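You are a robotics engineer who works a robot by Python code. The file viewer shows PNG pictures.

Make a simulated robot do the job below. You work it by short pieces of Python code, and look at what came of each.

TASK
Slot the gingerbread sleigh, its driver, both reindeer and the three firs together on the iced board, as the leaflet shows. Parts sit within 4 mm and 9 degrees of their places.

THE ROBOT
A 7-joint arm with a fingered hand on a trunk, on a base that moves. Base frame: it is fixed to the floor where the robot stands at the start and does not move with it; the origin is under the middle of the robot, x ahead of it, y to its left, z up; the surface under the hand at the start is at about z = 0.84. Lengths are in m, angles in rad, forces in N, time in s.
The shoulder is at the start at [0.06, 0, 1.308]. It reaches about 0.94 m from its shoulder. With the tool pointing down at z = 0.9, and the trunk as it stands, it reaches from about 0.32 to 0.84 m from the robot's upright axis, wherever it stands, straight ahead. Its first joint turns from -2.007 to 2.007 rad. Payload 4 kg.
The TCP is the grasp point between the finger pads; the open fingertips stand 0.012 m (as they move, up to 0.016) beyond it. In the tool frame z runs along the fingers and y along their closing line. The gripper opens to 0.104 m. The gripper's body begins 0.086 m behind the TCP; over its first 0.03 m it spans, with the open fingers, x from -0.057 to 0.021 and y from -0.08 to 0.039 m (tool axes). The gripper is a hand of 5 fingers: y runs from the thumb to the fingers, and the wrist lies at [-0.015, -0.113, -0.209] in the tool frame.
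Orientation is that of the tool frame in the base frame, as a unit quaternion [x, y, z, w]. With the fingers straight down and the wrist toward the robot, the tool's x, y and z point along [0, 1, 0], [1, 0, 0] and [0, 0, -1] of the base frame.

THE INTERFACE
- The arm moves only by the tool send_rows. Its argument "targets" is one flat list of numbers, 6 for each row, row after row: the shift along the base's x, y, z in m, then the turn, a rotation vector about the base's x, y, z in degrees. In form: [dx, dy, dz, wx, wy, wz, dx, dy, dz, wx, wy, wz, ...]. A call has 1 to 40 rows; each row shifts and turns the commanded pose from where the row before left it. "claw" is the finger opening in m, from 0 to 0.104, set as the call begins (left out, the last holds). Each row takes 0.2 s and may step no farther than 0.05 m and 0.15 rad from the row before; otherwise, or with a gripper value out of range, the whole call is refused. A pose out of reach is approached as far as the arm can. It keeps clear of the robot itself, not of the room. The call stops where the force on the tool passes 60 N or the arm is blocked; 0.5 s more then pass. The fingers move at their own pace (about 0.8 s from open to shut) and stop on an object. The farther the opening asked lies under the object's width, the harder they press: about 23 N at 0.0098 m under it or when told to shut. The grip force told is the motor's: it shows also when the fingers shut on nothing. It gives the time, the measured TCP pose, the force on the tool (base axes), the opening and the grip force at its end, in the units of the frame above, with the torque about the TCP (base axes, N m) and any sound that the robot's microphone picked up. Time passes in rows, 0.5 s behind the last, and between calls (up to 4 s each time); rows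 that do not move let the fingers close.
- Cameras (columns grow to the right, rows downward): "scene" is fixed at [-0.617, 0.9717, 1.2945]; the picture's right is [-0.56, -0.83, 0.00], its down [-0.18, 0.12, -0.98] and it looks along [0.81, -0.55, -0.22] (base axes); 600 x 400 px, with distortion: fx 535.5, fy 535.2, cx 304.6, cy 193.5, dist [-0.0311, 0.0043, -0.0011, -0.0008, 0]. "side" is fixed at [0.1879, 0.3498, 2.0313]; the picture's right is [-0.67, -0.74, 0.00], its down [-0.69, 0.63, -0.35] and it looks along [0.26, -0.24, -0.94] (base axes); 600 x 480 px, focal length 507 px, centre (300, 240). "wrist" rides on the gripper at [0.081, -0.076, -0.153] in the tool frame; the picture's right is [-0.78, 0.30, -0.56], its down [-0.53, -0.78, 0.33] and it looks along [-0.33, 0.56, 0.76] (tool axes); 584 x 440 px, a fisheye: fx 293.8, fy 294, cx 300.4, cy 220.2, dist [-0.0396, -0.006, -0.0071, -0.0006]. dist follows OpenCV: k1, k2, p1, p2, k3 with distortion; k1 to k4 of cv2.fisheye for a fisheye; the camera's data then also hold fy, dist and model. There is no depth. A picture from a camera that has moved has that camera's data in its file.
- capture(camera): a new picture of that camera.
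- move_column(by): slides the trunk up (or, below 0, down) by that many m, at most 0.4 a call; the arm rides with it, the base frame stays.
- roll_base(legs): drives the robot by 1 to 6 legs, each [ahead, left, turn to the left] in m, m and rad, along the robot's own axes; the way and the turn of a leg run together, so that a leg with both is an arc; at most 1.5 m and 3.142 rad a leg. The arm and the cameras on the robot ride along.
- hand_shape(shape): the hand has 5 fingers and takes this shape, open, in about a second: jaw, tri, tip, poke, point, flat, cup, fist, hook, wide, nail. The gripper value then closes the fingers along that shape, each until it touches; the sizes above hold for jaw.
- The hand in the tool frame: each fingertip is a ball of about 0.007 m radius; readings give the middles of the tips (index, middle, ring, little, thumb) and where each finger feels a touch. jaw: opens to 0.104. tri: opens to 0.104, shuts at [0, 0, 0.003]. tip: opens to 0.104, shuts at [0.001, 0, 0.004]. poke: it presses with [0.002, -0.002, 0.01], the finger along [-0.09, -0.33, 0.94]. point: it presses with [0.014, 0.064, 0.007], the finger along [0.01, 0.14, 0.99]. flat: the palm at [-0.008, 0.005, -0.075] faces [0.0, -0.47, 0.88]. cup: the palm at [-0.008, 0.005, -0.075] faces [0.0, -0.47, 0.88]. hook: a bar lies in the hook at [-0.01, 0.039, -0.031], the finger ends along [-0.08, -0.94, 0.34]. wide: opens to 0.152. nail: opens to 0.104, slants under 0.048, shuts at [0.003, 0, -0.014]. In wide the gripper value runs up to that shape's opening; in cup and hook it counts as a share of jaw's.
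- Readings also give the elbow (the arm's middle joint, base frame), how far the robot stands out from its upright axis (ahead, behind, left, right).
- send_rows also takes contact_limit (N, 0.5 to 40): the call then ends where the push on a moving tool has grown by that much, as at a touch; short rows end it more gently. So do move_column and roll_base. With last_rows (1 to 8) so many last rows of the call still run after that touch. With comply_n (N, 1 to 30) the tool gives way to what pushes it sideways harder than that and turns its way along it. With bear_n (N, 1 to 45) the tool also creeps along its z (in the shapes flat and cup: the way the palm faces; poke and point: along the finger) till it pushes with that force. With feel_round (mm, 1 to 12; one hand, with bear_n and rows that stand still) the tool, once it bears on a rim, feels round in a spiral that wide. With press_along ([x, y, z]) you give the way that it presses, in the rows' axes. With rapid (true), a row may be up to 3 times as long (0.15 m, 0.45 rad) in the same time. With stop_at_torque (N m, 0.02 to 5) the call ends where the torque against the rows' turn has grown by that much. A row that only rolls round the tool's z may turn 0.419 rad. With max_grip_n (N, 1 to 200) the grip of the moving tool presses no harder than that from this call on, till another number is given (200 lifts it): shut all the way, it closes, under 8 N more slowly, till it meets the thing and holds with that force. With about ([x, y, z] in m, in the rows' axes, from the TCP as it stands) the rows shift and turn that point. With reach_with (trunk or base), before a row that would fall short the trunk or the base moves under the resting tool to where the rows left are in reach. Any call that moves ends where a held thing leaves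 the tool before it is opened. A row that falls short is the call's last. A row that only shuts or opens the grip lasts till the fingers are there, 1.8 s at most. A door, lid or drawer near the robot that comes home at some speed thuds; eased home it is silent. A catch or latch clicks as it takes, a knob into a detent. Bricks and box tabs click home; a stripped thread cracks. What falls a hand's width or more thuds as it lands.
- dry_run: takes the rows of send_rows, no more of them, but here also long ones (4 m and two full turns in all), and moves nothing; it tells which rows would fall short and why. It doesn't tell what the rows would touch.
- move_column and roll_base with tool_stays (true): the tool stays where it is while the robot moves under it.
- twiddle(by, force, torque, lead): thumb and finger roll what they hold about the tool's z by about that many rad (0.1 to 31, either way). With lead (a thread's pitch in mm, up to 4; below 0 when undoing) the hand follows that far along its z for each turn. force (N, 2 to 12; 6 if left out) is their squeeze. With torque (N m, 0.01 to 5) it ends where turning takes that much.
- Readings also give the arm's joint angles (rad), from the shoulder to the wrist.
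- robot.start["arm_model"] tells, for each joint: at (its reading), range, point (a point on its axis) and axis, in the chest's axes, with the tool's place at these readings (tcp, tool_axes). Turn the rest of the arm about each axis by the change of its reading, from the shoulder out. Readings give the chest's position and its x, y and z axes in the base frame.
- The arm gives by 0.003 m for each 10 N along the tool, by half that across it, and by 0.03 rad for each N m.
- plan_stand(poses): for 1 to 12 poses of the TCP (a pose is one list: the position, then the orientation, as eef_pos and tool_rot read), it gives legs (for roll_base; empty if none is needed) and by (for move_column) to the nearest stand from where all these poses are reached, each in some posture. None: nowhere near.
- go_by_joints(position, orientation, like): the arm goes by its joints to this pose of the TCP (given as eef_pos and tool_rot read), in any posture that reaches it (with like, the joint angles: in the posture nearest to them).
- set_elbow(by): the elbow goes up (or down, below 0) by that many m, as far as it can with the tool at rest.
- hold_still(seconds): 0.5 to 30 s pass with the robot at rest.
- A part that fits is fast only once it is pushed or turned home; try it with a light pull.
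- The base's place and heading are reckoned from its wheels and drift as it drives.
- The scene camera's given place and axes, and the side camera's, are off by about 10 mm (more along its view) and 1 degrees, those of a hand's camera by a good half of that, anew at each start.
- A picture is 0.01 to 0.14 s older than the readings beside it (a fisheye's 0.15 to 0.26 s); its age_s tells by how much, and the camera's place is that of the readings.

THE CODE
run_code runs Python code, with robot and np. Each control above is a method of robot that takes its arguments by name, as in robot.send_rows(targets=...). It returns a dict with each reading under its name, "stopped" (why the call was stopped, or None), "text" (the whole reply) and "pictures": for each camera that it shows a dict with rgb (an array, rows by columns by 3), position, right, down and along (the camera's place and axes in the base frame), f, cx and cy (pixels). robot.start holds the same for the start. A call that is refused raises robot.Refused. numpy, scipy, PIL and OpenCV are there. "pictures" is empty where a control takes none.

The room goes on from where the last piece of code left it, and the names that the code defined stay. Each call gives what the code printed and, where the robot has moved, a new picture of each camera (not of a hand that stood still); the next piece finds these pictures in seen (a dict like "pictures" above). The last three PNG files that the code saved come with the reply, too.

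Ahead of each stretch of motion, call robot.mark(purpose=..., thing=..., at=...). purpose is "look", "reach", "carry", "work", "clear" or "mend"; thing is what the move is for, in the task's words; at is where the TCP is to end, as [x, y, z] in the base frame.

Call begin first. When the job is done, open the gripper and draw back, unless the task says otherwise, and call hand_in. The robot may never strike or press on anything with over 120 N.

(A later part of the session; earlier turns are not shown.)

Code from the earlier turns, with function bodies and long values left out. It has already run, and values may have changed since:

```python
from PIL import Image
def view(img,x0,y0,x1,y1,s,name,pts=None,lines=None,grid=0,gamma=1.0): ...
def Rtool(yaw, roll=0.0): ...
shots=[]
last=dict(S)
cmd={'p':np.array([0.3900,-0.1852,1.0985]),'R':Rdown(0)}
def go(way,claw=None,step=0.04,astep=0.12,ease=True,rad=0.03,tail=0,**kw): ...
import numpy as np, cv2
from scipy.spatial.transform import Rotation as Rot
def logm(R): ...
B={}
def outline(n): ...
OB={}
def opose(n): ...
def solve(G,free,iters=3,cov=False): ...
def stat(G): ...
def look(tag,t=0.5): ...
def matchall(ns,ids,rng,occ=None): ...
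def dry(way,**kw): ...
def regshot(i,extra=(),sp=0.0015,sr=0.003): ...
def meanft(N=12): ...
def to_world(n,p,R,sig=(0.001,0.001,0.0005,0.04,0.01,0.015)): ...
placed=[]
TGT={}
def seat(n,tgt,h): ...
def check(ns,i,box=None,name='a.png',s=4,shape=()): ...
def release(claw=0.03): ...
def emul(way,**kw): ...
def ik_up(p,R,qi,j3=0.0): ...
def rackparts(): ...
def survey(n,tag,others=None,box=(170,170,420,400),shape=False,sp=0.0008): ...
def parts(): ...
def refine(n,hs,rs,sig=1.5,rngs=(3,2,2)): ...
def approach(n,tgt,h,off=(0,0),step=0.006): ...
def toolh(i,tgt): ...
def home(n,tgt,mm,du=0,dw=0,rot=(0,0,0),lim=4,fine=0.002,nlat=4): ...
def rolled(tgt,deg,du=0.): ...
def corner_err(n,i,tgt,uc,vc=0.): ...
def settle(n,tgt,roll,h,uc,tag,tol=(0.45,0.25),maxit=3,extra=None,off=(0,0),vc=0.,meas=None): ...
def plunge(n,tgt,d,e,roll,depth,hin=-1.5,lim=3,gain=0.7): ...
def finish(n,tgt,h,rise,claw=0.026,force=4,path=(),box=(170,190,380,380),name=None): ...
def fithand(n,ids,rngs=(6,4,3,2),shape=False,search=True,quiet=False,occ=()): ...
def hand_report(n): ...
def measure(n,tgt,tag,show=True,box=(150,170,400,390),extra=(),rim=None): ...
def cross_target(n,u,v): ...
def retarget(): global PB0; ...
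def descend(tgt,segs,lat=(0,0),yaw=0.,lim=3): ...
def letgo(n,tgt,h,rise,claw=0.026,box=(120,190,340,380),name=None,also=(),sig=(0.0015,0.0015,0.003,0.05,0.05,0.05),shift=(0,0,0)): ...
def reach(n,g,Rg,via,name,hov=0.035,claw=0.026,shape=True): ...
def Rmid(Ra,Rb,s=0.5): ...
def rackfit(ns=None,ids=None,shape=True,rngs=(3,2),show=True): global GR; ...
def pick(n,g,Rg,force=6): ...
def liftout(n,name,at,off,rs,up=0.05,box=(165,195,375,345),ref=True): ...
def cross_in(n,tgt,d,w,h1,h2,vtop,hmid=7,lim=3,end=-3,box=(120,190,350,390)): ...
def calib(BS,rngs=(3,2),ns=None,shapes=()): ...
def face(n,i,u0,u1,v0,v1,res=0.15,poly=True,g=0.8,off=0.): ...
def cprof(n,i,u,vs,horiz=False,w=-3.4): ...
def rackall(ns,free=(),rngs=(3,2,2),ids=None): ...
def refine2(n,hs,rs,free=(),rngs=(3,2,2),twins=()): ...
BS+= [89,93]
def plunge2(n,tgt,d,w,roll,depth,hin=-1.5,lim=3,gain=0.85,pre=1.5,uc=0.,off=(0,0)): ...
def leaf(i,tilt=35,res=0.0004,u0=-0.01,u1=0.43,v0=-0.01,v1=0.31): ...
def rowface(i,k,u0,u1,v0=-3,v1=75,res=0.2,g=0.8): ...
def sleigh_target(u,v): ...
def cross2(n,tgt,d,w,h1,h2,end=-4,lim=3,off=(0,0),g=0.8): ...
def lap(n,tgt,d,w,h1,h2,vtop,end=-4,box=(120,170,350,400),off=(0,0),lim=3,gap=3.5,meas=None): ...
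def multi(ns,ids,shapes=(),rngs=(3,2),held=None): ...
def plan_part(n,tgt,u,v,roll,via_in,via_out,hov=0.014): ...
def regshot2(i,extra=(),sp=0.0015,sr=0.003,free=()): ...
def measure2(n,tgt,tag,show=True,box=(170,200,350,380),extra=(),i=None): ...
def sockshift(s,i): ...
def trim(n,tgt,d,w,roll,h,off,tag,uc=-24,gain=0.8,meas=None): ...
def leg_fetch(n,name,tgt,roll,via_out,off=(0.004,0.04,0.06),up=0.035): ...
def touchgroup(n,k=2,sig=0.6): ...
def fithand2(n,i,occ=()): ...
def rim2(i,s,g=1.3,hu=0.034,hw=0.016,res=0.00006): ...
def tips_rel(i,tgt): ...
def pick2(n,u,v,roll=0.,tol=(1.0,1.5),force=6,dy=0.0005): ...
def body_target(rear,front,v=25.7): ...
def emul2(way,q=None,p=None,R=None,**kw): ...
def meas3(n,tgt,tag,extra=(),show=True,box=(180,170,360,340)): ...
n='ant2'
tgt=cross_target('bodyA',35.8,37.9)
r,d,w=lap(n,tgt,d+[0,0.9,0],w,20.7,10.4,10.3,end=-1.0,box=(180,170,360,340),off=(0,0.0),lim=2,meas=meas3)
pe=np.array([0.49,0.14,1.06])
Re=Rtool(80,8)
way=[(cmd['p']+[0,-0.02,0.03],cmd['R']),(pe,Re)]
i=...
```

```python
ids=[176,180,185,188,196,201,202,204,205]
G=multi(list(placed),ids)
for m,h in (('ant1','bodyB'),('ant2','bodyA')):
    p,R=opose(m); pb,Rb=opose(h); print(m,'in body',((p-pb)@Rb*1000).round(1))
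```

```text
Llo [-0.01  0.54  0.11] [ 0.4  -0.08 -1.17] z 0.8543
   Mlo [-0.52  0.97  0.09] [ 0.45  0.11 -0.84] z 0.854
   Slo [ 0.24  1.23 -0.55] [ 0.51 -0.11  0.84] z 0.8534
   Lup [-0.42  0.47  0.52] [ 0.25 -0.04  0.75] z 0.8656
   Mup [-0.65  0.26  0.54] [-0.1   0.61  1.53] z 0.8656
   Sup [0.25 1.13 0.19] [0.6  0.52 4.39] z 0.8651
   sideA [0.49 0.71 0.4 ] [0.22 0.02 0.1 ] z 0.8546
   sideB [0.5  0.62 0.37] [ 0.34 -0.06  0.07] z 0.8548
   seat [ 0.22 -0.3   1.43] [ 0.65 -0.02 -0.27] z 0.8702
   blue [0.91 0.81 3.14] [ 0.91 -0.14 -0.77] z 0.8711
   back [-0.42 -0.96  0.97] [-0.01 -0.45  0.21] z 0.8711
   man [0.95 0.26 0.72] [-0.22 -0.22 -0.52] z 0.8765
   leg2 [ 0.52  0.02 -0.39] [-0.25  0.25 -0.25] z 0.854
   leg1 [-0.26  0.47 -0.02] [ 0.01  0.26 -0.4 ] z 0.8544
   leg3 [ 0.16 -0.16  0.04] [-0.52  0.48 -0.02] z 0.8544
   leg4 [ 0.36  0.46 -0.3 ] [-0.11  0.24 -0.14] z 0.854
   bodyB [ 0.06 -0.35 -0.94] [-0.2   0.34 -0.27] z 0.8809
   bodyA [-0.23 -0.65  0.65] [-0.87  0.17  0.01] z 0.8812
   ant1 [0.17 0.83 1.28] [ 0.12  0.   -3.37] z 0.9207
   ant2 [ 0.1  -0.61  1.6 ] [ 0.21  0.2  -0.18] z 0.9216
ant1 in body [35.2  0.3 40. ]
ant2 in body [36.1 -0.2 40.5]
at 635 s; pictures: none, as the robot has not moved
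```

```python
for m in ('sideA','blue','seat','back','man'):
    print(m,outline(OB[m]['shape']).round(1).tolist())
for m in ('blue','seat','back'):
    p,R=opose(m); print(m,[(((p-opose(s)[0])@opose(s)[1])*1000).round(1).tolist() for s in ('sideA','sideB')], TGT[m][0].round(4))
A_=np.vstack([np.hstack([face('blue',i,-55,55,-20,60,res=0.18) for i in pr]) for pr in ((171,196),(204,205))]); Image.fromarray(A_).save('a.png')
Image.fromarray(np.vstack([face('sideB',i,-80,80,-5,90,res=0.16) for i in (176,180)])).save('b.png')
Image.fromarray(leaf(188,res=0.00035)).save('c.png')
```

```text
sideA [[-60.2, -0.0], [59.9, -0.0], [59.3, 10.9], [75.5, 22.8], [79.7, 50.5], [66.2, 54.1], [58.8, 48.1], [50.9, 47.9], [49.6, 45.9], [49.8, 29.7], [40.4, 29.8], [40.6, 45.8], [39.0, 47.7], [6.0, 47.9], [4.4, 46.7], [4.6, 29.7], [-4.5, 29.4], [-4.3, 46.7], [-6.0, 47.9], [-39.0, 47.7], [-40.7, 46.4], [-40.7, 29.5], [-49.6, 29.6], [-49.3, 45.6], [-51.0, 47.6], [-58.4, 47.9], [-64.3, 70.1], [-79.7, 70.3], [-73.6, 28.8], [-59.4, 11.0]]
blue [[24.0, -0.0], [25.5, 1.9], [25.0, 15.5], [34.9, 15.2], [34.6, 1.9], [36.0, 0.0], [45.1, -0.0], [45.5, 32.1], [23.5, 36.1], [-0.0, 49.8], [-23.5, 36.1], [-45.5, 32.1], [-45.1, -0.0], [-36.0, 0.0], [-34.6, 1.9], [-34.9, 15.2], [-25.0, 15.5], [-25.5, 1.9], [-24.0, -0.0]]
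seat [[24.0, -0.0], [25.8, 1.9], [25.3, 16.4], [34.7, 15.6], [34.6, 2.0], [36.0, 0.0], [45.6, -0.0], [45.4, 33.1], [6.0, 32.7], [4.5, 31.4], [4.6, 18.3], [-4.6, 18.3], [-4.5, 31.4], [-6.0, 32.7], [-45.4, 33.1], [-45.6, -0.0], [-36.0, 0.0], [-34.6, 2.0], [-34.7, 15.6], [-25.3, 16.4], [-25.8, 1.9], [-24.0, -0.0]]
back [[24.0, 0.0], [25.7, 1.9], [25.4, 14.9], [34.5, 15.1], [34.6, 2.0], [35.8, -0.0], [45.3, -0.0], [45.3, 42.8], [33.3, 60.6], [0.0, 68.3], [-33.3, 60.6], [-45.3, 42.8], [-45.3, -0.0], [-35.8, -0.0], [-34.6, 2.0], [-34.5, 15.1], [-25.4, 14.9], [-25.7, 1.9], [-24.0, 0.0]]
man [[4.5, 12.9], [4.5, 2.0], [6.0, -0.0], [19.8, -0.0], [15.3, 34.8], [29.5, 42.8], [27.8, 52.3], [8.2, 50.2], [14.8, 60.8], [13.4, 72.7], [-0.0, 80.2], [-13.4, 72.7], [-14.8, 60.8], [-8.2, 50.2], [-27.8, 52.3], [-29.5, 42.8], [-15.3, 34.8], [-19.8, -0.0], [-6.0, -0.0], [-4.5, 2.0], [-4.5, 12.9]]
blue [[44.2, -29.9, 16.6], [44.4, 30.5, 16.1]] [0.5075 0.4969 0.868 ]
seat [[-0.4, -30.3, 15.6], [-0.3, 30.0, 15.3]] [0.5035 0.5425 0.8688]
back [[-44.6, -30.8, 16.5], [-44.4, 29.6, 16.2]] [0.4996 0.5871 0.8702]
at 635 s; pictures: a.png, b.png, c.png
```

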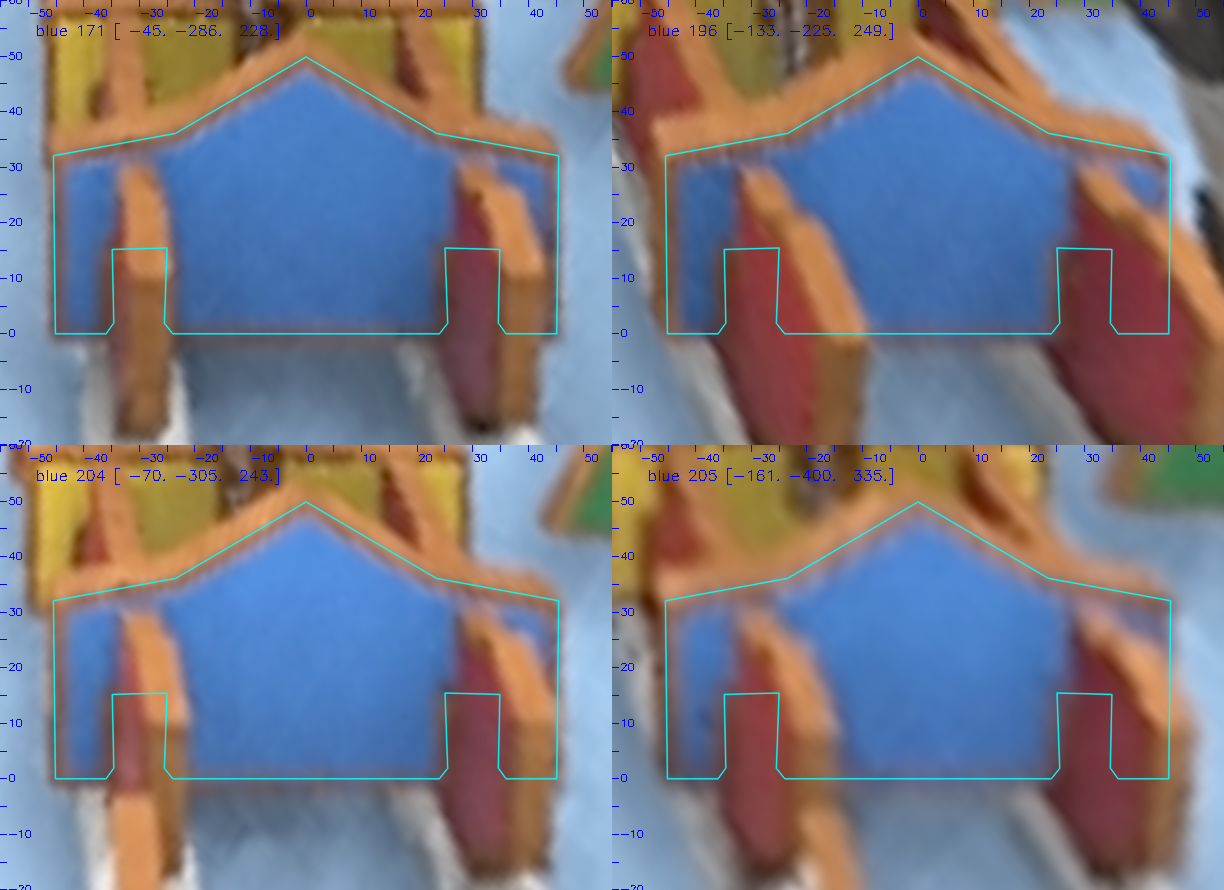

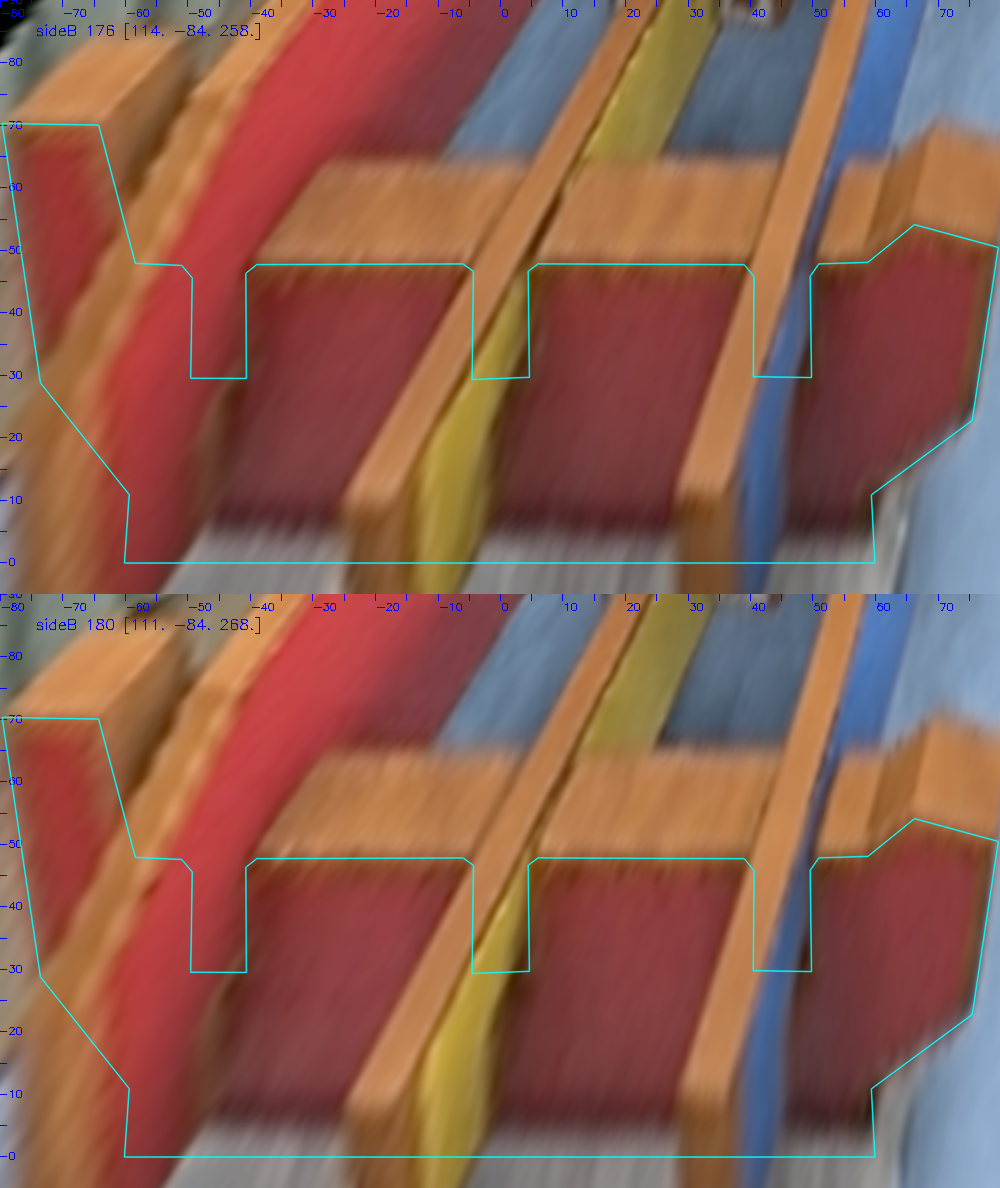

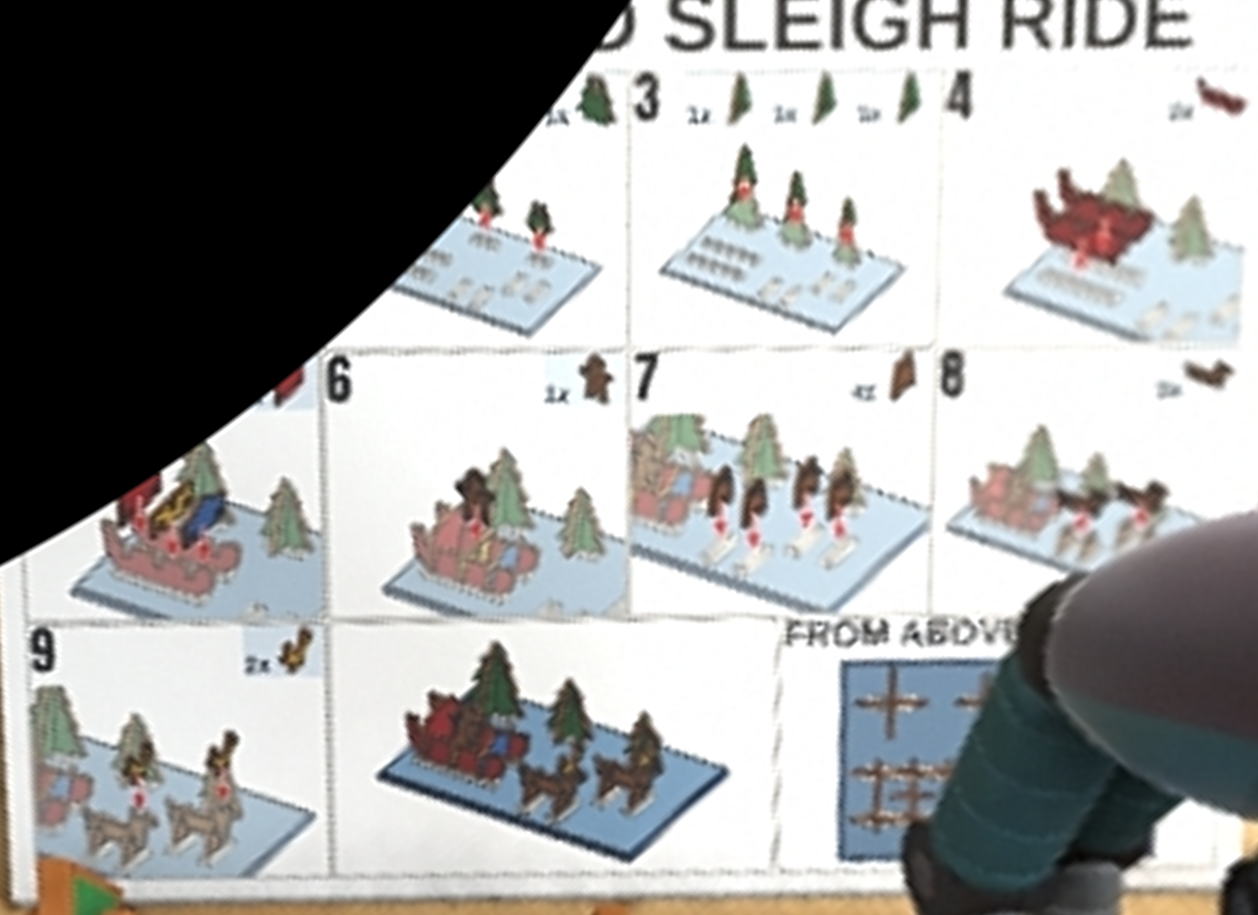

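```python
sv={k:B[k].copy() for k in ('po:Sup','po:Slo')}
for ids_ in ([89],[99,105],[140,146],[156],[176,180],[185,188],[193,196],[204]):
    for k in sv: B[k]=sv[k].copy()
    try:
        for rng in (3,2):
            G=matchall(['Sup'],ids_,rng,occ=['Sup','Slo']); solve(G,['po:Sup'],3)
        p,R=opose('Sup'); pT,RT=TGT['Sup']; print(ids_,((p-pT)@RT*1000).round(1),np.degrees(logm(RT.T@R)).round(1),stat(G))
    except Exception as e: print(ids_,'-',e)
for k in sv: B[k]=sv[k].copy()
print('Sup vs board',np.degrees(logm(opose('board')[1].T@opose('Sup')[1])).round(1))
for m in placed: print(m,np.degrees(Rot.from_matrix(opose('board')[1].T@opose(m)[1]).as_euler('zyx')).round(1),end='; ')
s_=robot.capture(camera='scene')['pictures']['scene']['rgb']; t_=robot.capture(camera='side')['pictures']['side']['rgb']
view(s_,110,190,330,310,5,'a.png',gamma=0.8); view(t_,55,230,280,445,4,'b.png',gamma=0.8); None
```

```text
[89] [ 0.2 -0.2 -0.4] [-0.6  0.7  1.6] Sup@89:124/175 0.16
[99, 105] [0. 0. 0.] [0. 0. 0.] 
[140, 146] [ 0.3 -0.1  0.5] [-0.2  0.4  2.2] Sup@140:42/67 0.14 Sup@146:47/72 0.16
[156] [-0.  -0.1 -0. ] [-0.4  0.8  1.7] Sup@156:23/74 0.12
[176, 180] [ 0.5  0.2 -2.8] [1.3 3.1 3.6] Sup@176:69/123 0.23 Sup@180:51/104 0.20
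[185, 188] [0.2 0.2 0.3] [-0.1  0.6  2.4] Sup@185:61/90 0.17 Sup@188:56/84 0.21
[193, 196] [ 0.1 -0.1  1.3] [-0.   0.2  2.3] Sup@193:57/137 0.14 Sup@196:51/73 0.18
[204] [-0.   0.9 -0. ] [0.2 1.2 4.4] Sup@204:66/103 0.16
Sup vs board [ 0.1  0.9 94.4]
Llo [-1.2 -0.1  0.4]; Mlo [-0.8  0.1  0.4]; Slo [ 0.8 -0.1  0.5]; Lup [90.8  0.2  0. ]; Mup [91.5 -0.1 -0.6]; Sup [94.4  0.6 -0.5]; sideA [0.1 0.  0.2]; sideB [ 0.1 -0.1  0.3]; seat [89.4  0.7  0. ]; blue [89.   0.9  0.1]; back [89.7 -0.   0.4]; man [-0.5 -0.2 -0.2]; leg2 [89.7 -0.2 -0.2]; leg1 [89.6  0.  -0.3]; leg3 [90.  -0.5 -0.5]; leg4 [89.9 -0.1 -0.2]; bodyB [-1.3  0.3 -0.2]; bodyA [ 0.3  0.2 -0.9]; ant1 [86.6  0.1  0. ]; ant2 [89.8  0.2 -0.2];
at 635 s; pictures: a.png, b.png
```

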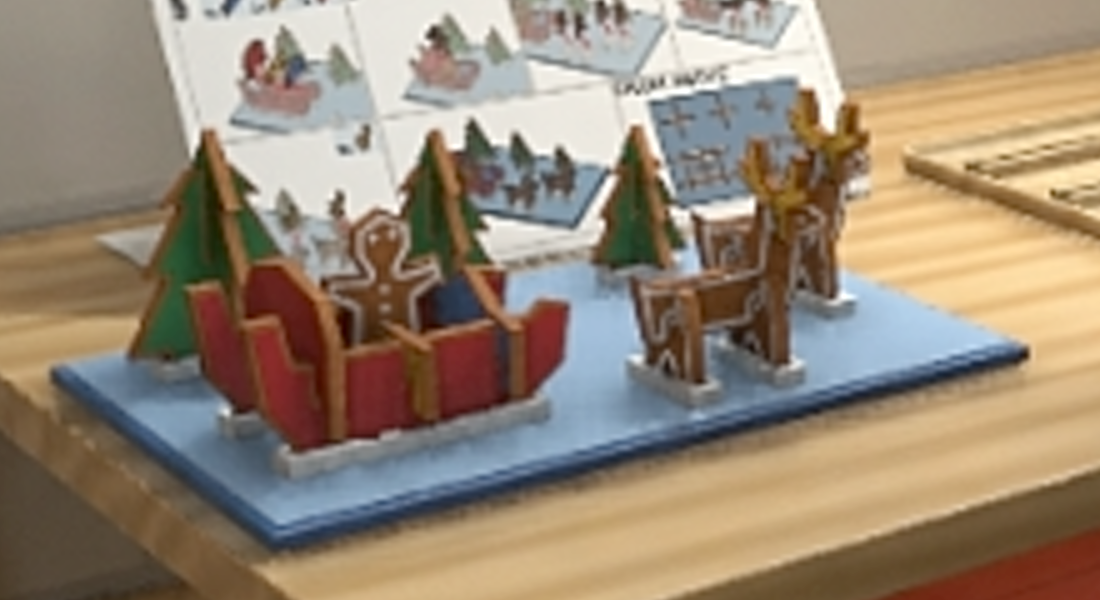

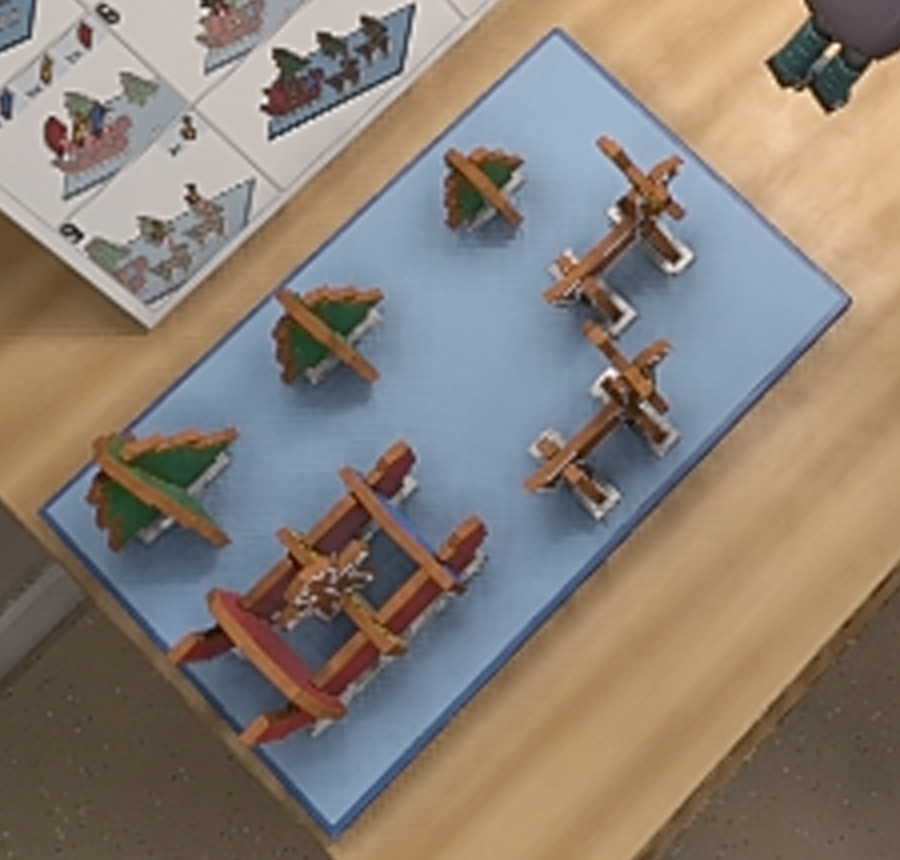

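Request:
hand_in()

```text
Handed in.
```

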